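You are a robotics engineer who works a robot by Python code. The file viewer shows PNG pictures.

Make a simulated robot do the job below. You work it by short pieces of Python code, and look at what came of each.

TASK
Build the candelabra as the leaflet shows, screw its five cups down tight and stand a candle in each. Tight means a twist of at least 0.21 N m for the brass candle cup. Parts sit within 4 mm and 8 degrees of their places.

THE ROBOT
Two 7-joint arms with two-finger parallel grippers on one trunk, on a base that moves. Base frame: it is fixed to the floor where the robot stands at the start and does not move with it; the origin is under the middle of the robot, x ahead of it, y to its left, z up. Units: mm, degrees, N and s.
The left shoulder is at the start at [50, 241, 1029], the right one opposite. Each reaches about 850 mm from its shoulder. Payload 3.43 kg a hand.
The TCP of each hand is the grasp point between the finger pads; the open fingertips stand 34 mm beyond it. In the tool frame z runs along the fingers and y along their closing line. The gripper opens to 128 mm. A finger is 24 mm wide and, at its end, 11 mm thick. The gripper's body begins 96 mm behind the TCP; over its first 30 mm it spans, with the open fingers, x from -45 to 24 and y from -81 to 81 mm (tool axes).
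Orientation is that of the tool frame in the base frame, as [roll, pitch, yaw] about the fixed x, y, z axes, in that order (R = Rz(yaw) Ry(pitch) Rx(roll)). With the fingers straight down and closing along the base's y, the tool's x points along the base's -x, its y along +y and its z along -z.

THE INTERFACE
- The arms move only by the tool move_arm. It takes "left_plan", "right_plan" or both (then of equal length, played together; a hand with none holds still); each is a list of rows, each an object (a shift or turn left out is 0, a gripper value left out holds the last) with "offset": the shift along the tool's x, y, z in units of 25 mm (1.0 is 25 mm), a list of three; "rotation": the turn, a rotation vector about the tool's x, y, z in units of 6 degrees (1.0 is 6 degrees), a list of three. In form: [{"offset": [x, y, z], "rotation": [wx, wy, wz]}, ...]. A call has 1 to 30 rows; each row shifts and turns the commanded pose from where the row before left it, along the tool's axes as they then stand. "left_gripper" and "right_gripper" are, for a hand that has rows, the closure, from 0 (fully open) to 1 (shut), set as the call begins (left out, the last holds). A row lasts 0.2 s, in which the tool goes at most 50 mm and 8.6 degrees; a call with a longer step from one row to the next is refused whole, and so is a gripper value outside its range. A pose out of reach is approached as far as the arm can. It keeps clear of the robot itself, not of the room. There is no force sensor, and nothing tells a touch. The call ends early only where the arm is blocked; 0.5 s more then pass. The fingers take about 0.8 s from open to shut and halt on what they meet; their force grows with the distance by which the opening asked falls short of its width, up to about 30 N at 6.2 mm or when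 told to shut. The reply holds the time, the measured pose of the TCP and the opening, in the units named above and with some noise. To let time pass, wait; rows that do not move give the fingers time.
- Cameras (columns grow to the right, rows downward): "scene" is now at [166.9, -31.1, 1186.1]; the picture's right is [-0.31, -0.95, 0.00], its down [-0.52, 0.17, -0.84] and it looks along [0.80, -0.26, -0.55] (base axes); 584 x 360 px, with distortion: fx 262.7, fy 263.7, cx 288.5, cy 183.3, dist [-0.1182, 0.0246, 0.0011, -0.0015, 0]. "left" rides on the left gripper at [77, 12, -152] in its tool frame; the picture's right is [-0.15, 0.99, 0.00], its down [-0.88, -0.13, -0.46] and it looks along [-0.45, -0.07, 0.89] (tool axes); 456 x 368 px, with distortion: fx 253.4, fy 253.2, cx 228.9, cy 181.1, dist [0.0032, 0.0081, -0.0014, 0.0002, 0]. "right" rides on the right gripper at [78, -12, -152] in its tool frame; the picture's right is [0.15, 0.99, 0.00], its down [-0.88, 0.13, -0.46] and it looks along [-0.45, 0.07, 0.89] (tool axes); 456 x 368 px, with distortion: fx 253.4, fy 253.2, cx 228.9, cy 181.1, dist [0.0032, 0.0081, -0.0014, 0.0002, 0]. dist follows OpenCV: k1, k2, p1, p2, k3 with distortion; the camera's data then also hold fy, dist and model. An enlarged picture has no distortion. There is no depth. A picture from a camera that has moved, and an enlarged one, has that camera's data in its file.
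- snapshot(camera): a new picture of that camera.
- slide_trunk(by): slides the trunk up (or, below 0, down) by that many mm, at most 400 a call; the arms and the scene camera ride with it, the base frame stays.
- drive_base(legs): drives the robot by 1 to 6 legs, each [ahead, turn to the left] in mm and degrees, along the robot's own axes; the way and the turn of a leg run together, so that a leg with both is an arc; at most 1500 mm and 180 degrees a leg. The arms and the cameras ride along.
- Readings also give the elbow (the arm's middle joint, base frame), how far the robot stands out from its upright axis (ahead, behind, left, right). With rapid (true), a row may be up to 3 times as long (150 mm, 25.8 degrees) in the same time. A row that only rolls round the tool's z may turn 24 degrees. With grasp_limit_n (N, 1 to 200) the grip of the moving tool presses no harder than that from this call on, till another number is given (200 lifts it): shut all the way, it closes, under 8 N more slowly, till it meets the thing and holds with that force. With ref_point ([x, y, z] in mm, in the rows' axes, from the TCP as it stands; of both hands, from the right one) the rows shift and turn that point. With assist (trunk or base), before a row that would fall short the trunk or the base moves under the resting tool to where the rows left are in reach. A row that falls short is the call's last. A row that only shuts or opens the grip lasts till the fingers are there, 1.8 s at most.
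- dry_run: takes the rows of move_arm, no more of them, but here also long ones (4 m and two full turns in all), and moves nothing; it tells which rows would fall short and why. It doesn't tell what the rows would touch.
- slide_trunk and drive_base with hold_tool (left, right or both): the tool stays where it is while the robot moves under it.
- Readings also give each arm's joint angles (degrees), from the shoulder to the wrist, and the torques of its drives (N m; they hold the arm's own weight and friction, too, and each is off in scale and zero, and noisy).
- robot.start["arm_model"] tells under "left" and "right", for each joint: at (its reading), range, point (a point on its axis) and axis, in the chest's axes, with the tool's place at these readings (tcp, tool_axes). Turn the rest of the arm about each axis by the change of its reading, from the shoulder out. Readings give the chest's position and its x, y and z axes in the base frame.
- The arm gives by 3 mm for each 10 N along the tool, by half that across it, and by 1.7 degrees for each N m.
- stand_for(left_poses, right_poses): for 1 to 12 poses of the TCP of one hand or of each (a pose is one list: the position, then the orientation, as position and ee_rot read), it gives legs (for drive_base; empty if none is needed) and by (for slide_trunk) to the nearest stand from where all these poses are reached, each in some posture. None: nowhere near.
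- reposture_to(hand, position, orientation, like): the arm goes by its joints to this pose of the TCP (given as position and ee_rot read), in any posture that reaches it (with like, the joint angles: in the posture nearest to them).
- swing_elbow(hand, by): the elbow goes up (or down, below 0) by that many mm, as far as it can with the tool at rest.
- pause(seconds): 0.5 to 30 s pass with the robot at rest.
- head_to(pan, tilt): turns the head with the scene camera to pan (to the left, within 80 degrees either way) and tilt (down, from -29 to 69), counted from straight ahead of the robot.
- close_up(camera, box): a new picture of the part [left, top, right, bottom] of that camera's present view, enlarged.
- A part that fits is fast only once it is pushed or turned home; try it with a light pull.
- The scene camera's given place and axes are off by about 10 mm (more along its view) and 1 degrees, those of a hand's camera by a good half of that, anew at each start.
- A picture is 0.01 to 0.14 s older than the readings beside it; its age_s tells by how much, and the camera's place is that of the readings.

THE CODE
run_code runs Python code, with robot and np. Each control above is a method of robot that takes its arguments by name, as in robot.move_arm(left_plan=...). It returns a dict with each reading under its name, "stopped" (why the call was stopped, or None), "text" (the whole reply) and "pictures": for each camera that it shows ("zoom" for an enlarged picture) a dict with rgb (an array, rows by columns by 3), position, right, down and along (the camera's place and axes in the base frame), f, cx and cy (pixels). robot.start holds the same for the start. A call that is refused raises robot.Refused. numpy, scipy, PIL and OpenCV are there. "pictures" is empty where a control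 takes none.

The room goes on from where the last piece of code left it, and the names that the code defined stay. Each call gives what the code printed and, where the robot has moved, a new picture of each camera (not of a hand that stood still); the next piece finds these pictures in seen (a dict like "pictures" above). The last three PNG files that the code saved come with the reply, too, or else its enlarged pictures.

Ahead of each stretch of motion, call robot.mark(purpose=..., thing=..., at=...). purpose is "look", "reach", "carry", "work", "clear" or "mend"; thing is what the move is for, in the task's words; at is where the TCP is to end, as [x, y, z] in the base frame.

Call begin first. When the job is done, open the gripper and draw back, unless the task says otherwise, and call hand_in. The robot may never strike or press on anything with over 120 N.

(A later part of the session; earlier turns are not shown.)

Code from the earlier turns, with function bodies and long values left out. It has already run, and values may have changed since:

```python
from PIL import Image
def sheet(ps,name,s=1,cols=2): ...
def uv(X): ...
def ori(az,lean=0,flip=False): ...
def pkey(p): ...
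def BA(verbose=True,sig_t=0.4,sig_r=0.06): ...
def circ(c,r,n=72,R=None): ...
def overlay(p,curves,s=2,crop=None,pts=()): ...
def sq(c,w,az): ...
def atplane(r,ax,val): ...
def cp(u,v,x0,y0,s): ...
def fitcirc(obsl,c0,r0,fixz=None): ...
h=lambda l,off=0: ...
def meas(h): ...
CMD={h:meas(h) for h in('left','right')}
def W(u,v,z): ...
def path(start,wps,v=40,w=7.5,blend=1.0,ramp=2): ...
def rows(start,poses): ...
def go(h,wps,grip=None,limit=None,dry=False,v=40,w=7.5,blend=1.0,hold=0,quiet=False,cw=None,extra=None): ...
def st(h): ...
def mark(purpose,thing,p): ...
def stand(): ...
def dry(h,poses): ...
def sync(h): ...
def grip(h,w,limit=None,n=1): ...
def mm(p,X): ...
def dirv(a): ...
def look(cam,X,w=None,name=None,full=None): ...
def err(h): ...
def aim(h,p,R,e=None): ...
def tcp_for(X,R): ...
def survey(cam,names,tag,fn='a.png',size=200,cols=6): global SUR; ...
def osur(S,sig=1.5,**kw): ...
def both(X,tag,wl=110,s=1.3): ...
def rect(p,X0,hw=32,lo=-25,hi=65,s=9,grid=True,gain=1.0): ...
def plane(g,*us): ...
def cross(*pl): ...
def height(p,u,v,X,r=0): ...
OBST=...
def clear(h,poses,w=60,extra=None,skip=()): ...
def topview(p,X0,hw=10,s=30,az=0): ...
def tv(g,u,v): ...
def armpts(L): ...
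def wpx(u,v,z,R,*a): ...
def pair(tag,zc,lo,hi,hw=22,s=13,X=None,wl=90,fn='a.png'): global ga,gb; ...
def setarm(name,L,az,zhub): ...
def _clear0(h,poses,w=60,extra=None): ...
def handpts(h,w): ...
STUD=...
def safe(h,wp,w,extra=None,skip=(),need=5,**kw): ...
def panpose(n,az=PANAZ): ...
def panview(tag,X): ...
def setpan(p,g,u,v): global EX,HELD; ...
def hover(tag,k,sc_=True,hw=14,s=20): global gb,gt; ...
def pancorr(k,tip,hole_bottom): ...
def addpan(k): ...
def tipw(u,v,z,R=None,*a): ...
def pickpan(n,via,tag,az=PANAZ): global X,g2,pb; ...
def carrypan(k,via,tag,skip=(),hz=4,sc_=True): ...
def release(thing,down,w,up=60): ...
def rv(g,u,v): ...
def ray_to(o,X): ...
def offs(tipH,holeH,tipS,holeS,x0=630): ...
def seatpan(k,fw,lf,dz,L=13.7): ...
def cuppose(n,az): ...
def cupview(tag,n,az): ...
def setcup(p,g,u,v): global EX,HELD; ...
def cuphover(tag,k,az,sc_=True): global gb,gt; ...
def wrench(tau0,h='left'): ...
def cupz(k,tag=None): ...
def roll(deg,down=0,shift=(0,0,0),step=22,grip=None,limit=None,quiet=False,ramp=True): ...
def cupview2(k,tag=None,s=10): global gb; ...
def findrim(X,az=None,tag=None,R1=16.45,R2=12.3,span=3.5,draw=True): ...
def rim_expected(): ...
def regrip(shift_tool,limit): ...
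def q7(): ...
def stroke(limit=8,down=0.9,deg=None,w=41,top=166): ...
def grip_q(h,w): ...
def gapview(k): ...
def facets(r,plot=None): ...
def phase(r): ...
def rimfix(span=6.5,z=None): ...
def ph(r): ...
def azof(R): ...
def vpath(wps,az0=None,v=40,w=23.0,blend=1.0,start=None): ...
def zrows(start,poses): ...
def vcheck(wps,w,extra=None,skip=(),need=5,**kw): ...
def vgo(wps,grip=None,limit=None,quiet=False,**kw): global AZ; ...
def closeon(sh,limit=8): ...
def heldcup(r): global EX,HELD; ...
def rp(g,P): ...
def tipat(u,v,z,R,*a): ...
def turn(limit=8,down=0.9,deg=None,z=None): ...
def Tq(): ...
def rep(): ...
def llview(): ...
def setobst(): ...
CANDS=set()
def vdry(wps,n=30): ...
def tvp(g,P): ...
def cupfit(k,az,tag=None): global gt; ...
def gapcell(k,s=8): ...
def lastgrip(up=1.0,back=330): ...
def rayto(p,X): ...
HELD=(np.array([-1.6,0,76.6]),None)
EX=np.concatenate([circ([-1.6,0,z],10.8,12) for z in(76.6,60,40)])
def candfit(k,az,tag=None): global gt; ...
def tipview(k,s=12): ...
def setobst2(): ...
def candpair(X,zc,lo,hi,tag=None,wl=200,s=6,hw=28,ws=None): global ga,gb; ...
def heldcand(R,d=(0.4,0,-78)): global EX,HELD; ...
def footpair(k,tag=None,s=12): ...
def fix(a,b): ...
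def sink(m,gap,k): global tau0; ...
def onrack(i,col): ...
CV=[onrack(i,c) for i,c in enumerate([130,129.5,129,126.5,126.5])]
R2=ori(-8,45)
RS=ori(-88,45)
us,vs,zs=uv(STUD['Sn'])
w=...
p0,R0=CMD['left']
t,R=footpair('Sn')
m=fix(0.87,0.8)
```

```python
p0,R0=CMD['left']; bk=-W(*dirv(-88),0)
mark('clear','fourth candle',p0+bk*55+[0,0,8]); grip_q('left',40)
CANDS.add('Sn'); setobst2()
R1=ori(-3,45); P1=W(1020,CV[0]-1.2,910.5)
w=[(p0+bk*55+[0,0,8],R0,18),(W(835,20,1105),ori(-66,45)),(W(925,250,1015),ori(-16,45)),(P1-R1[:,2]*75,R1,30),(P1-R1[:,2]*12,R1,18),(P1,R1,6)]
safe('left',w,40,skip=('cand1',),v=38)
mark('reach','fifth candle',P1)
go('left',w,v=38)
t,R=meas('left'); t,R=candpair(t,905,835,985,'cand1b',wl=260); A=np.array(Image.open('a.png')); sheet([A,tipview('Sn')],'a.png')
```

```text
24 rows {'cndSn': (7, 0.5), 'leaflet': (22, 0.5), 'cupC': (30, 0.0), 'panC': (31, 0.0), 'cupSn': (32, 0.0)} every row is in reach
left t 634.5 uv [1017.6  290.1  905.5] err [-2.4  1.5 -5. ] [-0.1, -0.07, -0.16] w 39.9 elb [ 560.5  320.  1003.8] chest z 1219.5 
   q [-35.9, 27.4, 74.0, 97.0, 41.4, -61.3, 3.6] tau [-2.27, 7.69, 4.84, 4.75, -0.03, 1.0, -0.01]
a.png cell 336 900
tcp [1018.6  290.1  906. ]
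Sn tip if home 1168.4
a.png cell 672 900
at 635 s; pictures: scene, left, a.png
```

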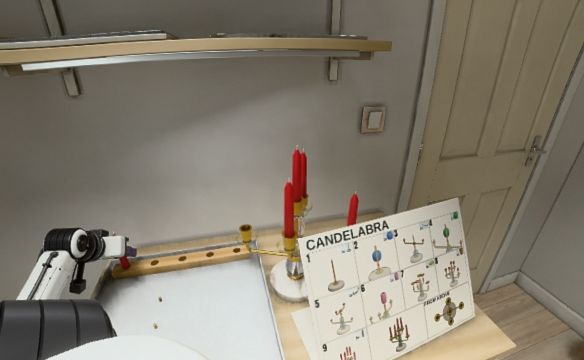

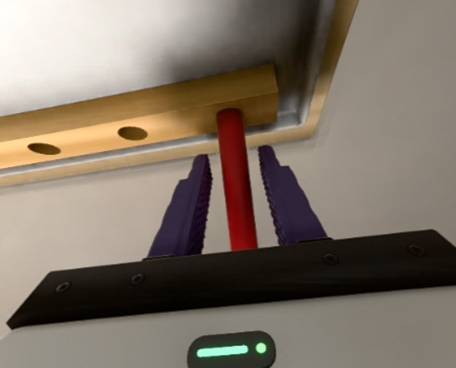

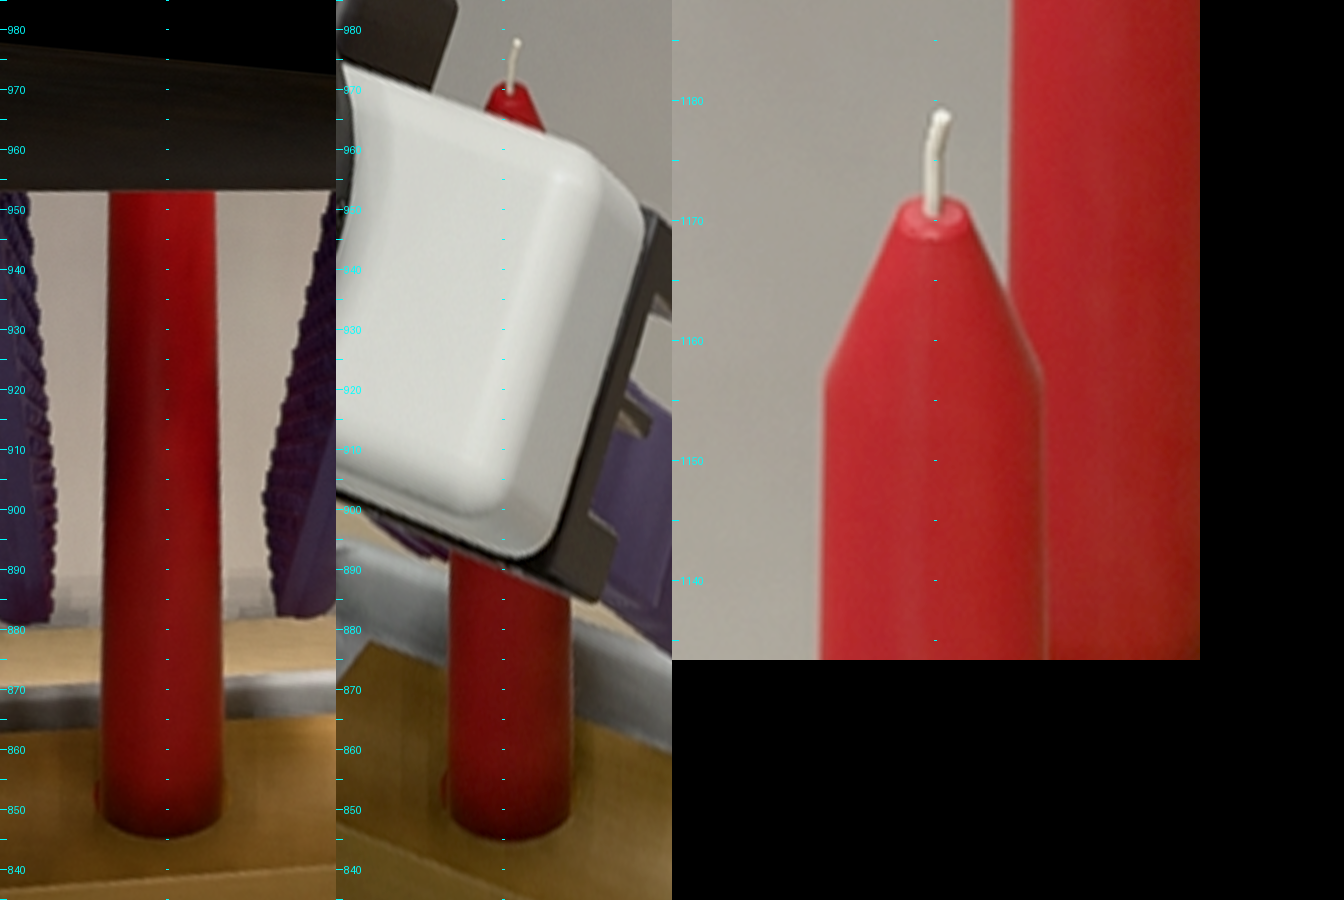

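```python
grip('left',0,limit=15); del OBST['cand1']
heldcand(R1,(1.6,0,-77.8)); p0,R0=CMD['left']; RS=ori(-68,45); us,vs,zs=uv(STUD['Ll'])
w=[(p0+[0,0,40],R1,14),(W(1000,265,990),ori(-12,45),30),(W(960,110,1060),ori(-42,45)),(W(936,0,1098),ori(-62,45)),wpx(us,vs+3,zs+25+25,RS,24),wpx(us,vs-0.5,zs+25+17,RS,8),wpx(us,vs-0.5,zs+25+10.5,RS,5)]
safe('left',w,20,EX,v=34); print(clear('left',[wpx(us,vs,zs+3,RS)[:2]],40,None,('cupLl',)))
mark('carry','fifth candle',tcp_for(STUD['Ll']+[0,0,5],RS))
go('left',w,v=34)
t,R=footpair('Ll','c5Ll'); print('foot',uv(t+R@HELD[0]))
```

```text
left t 636.0 uv [1018.   289.9  904.8] err [-2.   1.3 -5.7] [-0.1, -0.07, 0.44] w 19.3 elb [558.3 317.2 997.4] chest z 1219.5 
   q [-35.6, 27.3, 73.8, 97.1, 40.7, -61.3, 4.3] tau [-2.75, 7.47, 4.82, 4.79, -0.04, 1.03, -0.05]
20 rows {'cupLl': (10, 19.0), 'floor': (11, 0.0)} every row is in reach
{}
left t 640.3 uv [ 933.2  -60.8 1073.3] err [ 0.6  1.1 -5.3] [0.02, -0.21, -0.08] w 19.2 elb [ 704.3  305.6 1106.6] chest z 1218.6 
   q [-37.5, 61.3, 62.9, 110.6, 83.3, -72.9, -11.3] tau [5.35, 7.82, 6.83, 2.32, 0.38, 1.11, 0.0]
a.png cell 576 780
tcp [ 932.2  -60.5 1073.1]
foot [933.3 -61.8 995.3]
at 640 s; pictures: scene, left, a.png
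```

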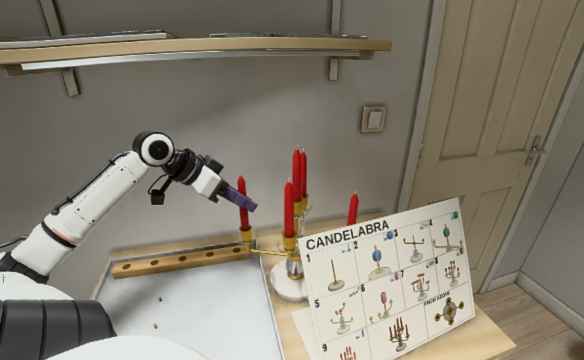

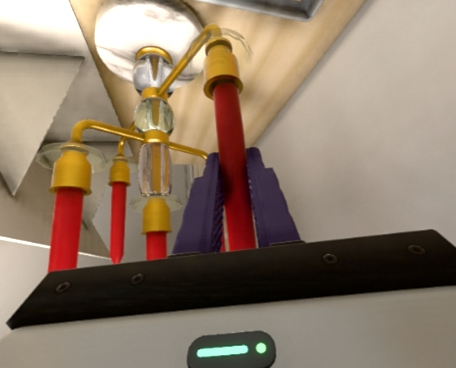

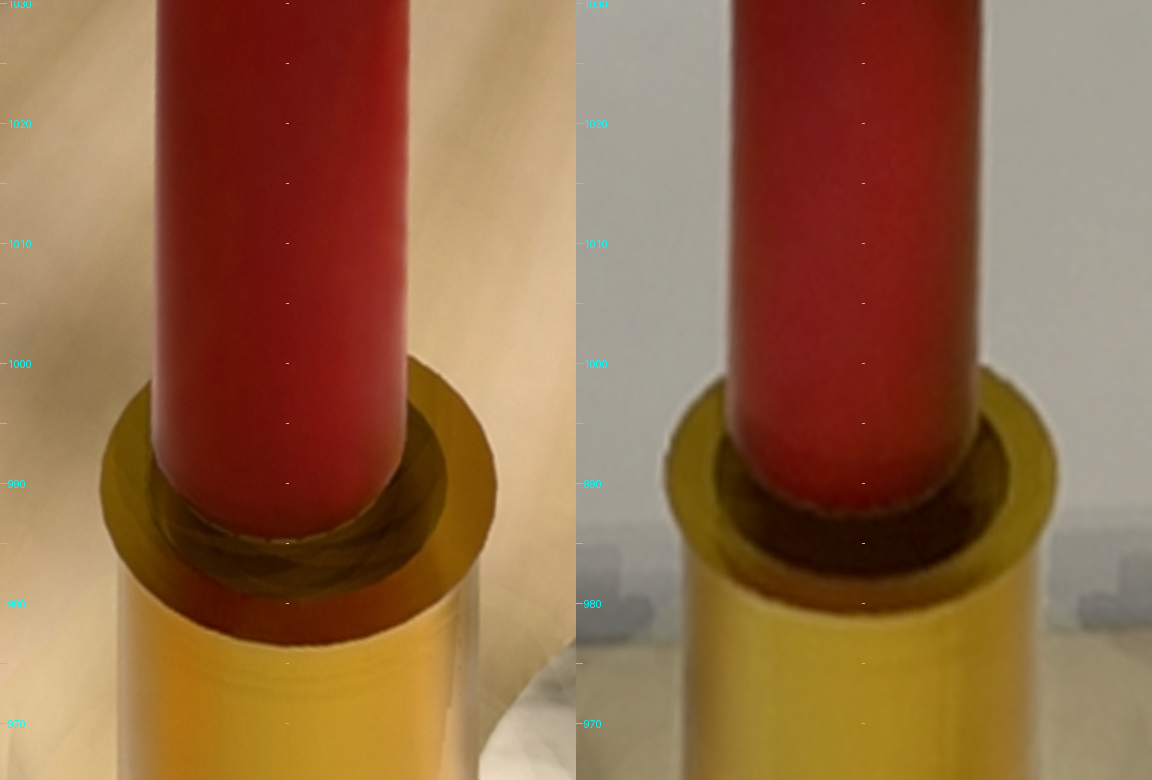

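```python
m=fix(1.67,0.8); print(uv(m)); sink(m*0.9,4.0,'Ll')
```

```text
[-1.5 -0.7  0. ]
left t 641.5 uv [ 929.9  -60.7 1063. ] err [-1.2  1.8 -4.6] [0.02, -0.21, -0.08] w 19.2 elb [ 702.5  310.5 1104.9] chest z 1218.6 
   q [-37.7, 60.4, 61.8, 111.1, 82.6, -71.8, -11.5] tau [4.57, 6.99, 6.9, 1.95, 0.33, 0.93, -0.07]
(array([ 0.1, -0.8,  0.4]), -0.07)
left t 642.7 uv [ 931.4  -60.4 1049. ] err [ 0.2  2.2 -5.1] [0.02, -0.21, -0.08] w 19.2 elb [ 696.7  309.7 1097.5] chest z 1218.6 
   q [-37.8, 59.0, 60.1, 111.1, 81.7, -70.1, -12.5] tau [4.6, 7.21, 6.59, 2.52, 0.17, 0.92, 0.0]
(array([-0.4, -0.5,  0.9]), 0.0)
a.png cell 576 780
tcp [ 931.2  -60.3 1048.8]
Ll tip if home 1108.3
a.png cell 576 780
at 643 s; pictures: scene, left, a.png
```

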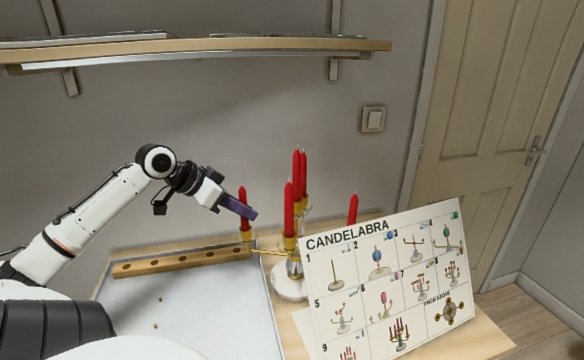

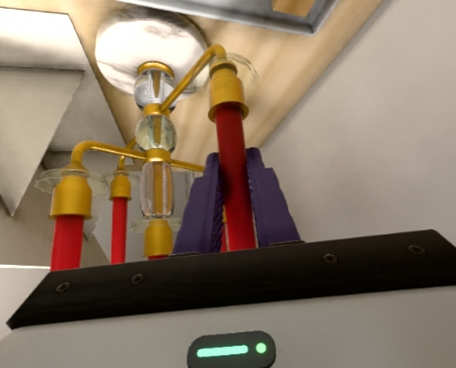

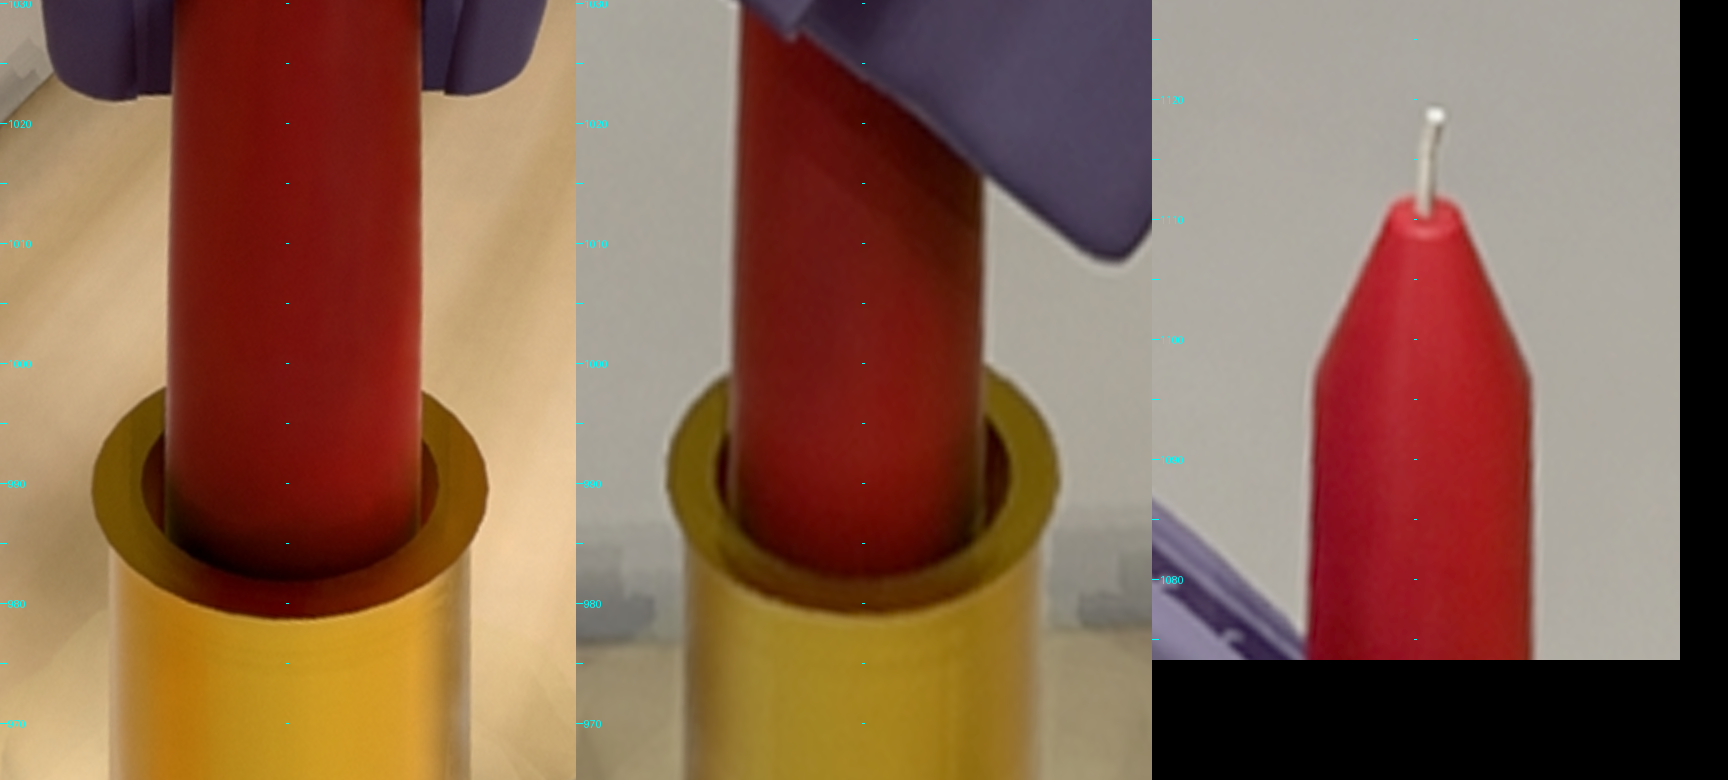

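```python
p0,R0=CMD['left']; bk=-W(*dirv(-68),0)
CANDS.add('Ll'); setobst2()
w=[(p0+bk*55+[0,0,8],R0,18),(W(900,110,1085),ori(-78,50),32)]
safe('left',w,50,v=32)
mark('clear','fifth candle',w[-1][0]); grip_q('left',50); go('left',w,v=32)
z=robot.close_up(camera='scene',box=[190,130,410,310])['pictures']['zoom']
a=look('left',W(880,-182,1020),330)
sheet([z['rgb'],np.rot90(a['rgb'],2).copy()],'a.png',1.7,2)
L=[]
for k in('Ll','Sn','C','Sf','Lr'):
    X=np.r_[STUD[k][:2],0]; zr=STUD[k][2]+25; q=look('scene',X+[0,0,zr+45],150); L.append(rect(q,X,hw=34,lo=zr-55,hi=zr+135,s=4.5,gain=1.2)[0])
sheet(L,'b.png',1,5)
```

```text
9 rows {'cndLl': (13, 1.5), 'cupLl': (33, 0.0)} every row is in reach
left t 645.6 uv [ 898.3  111.3 1079.9] err [-1.7  1.3 -5.1] [0.1, -0.07, -0.02] w 50.0 elb [ 619.8  339.7 1057.7] chest z 1219.1 
   q [-41.6, 42.5, 89.1, 102.8, 100.0, -95.7, -44.8] tau [-1.82, 7.05, 5.13, 2.91, 0.9, 0.73, -0.03]
a.png cell 992 634
b.png cell 306 855
at 646 s; pictures: scene, left, a.png, b.png
```

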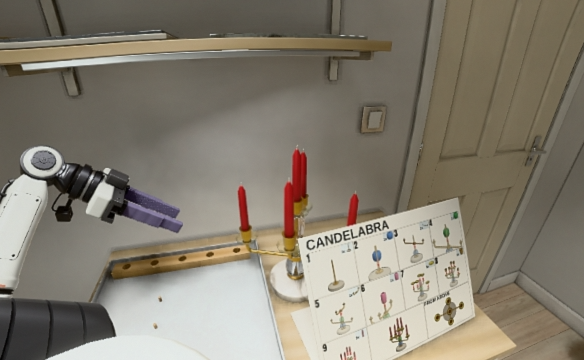

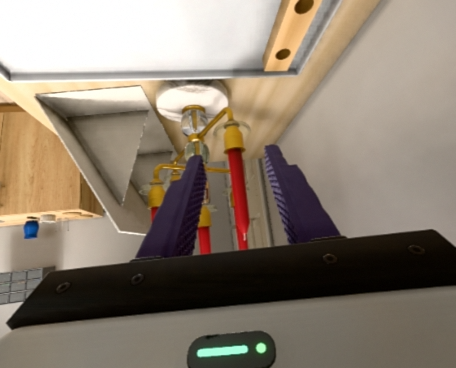

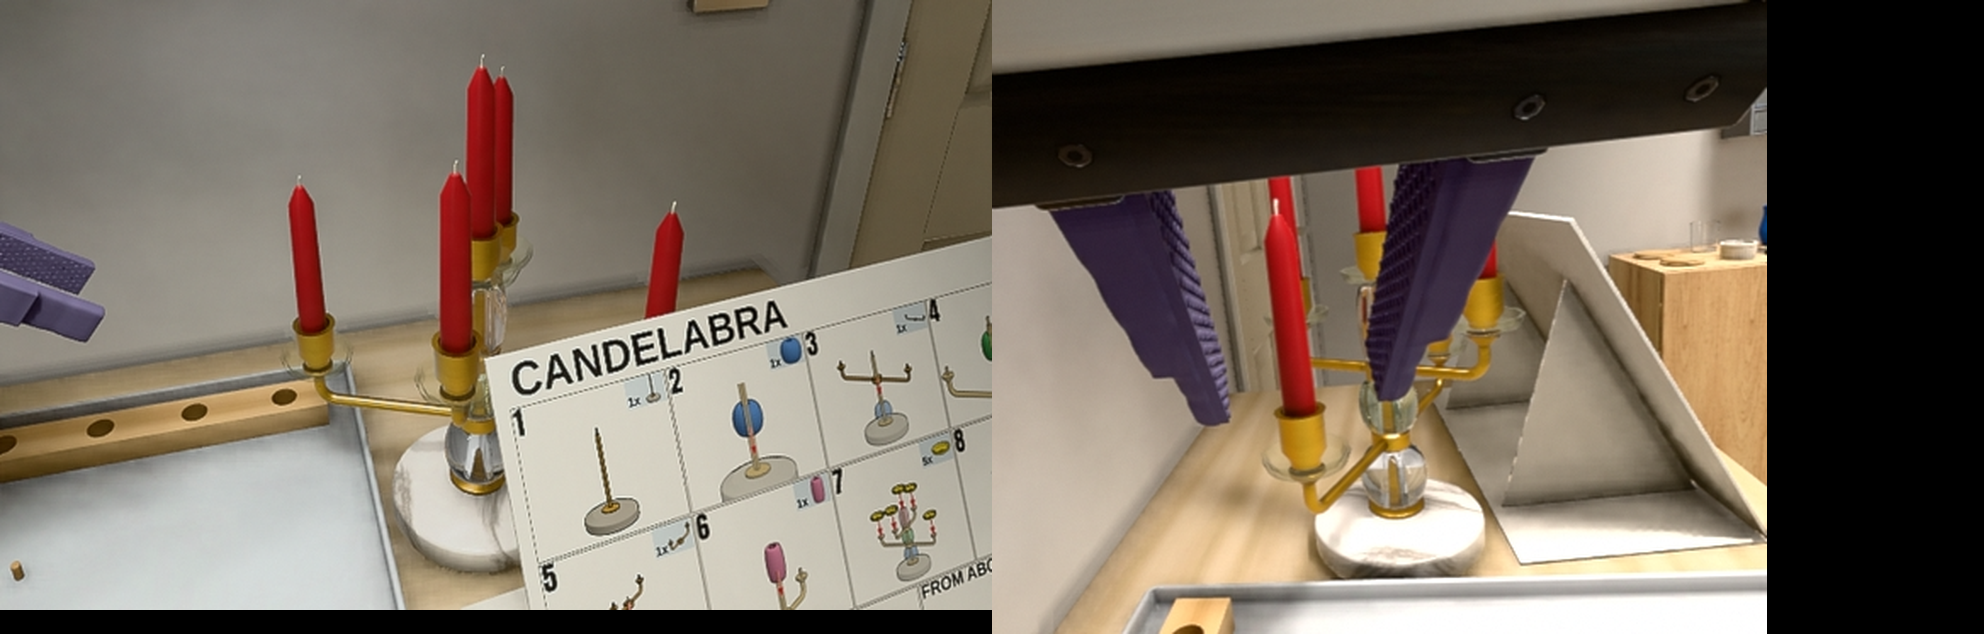

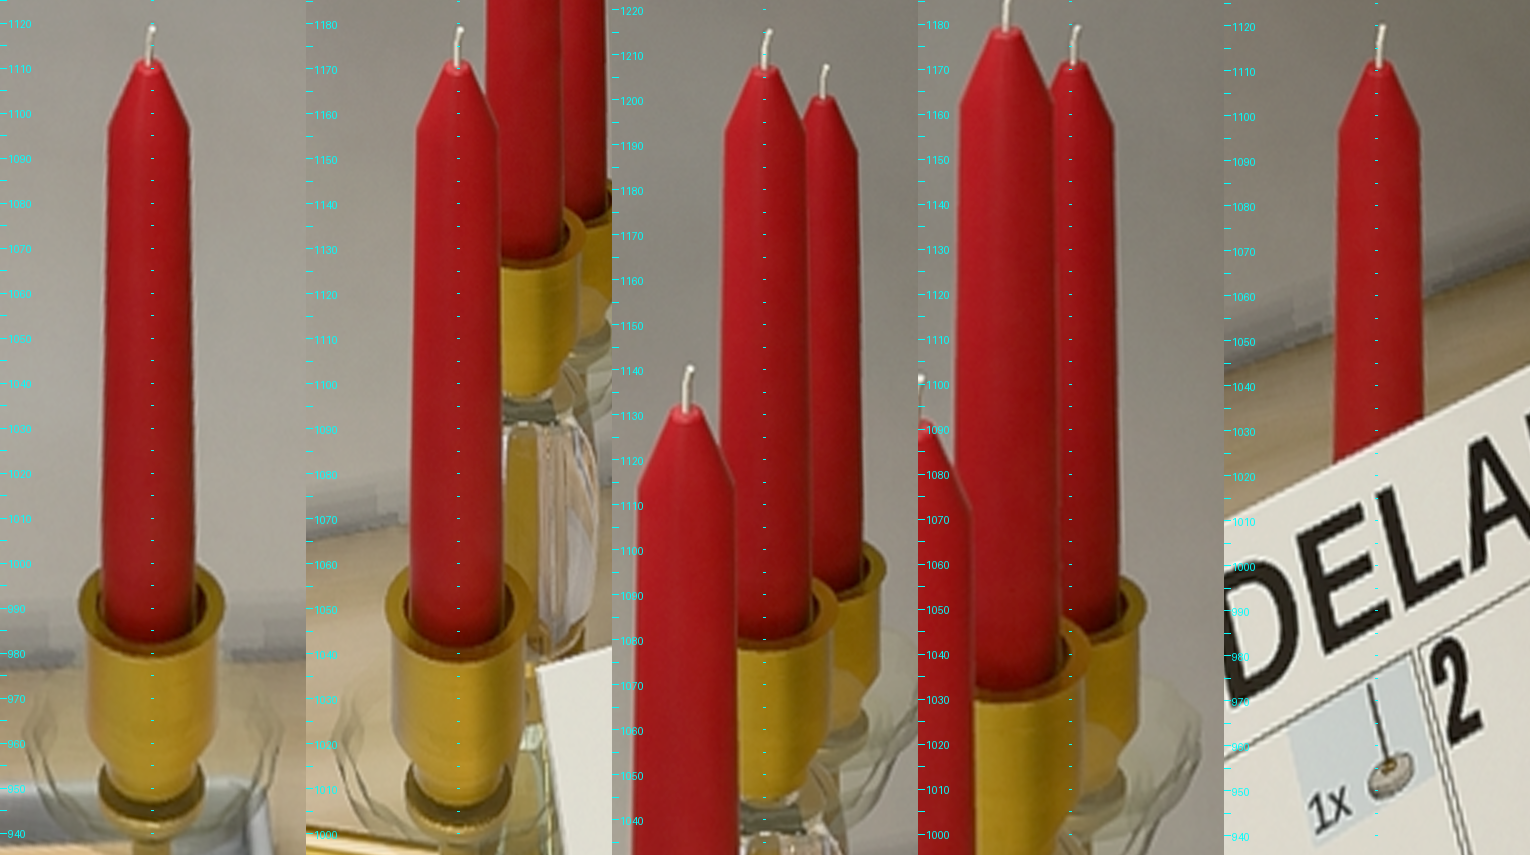

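Request:
hand_in()

```text
Handed in.
```

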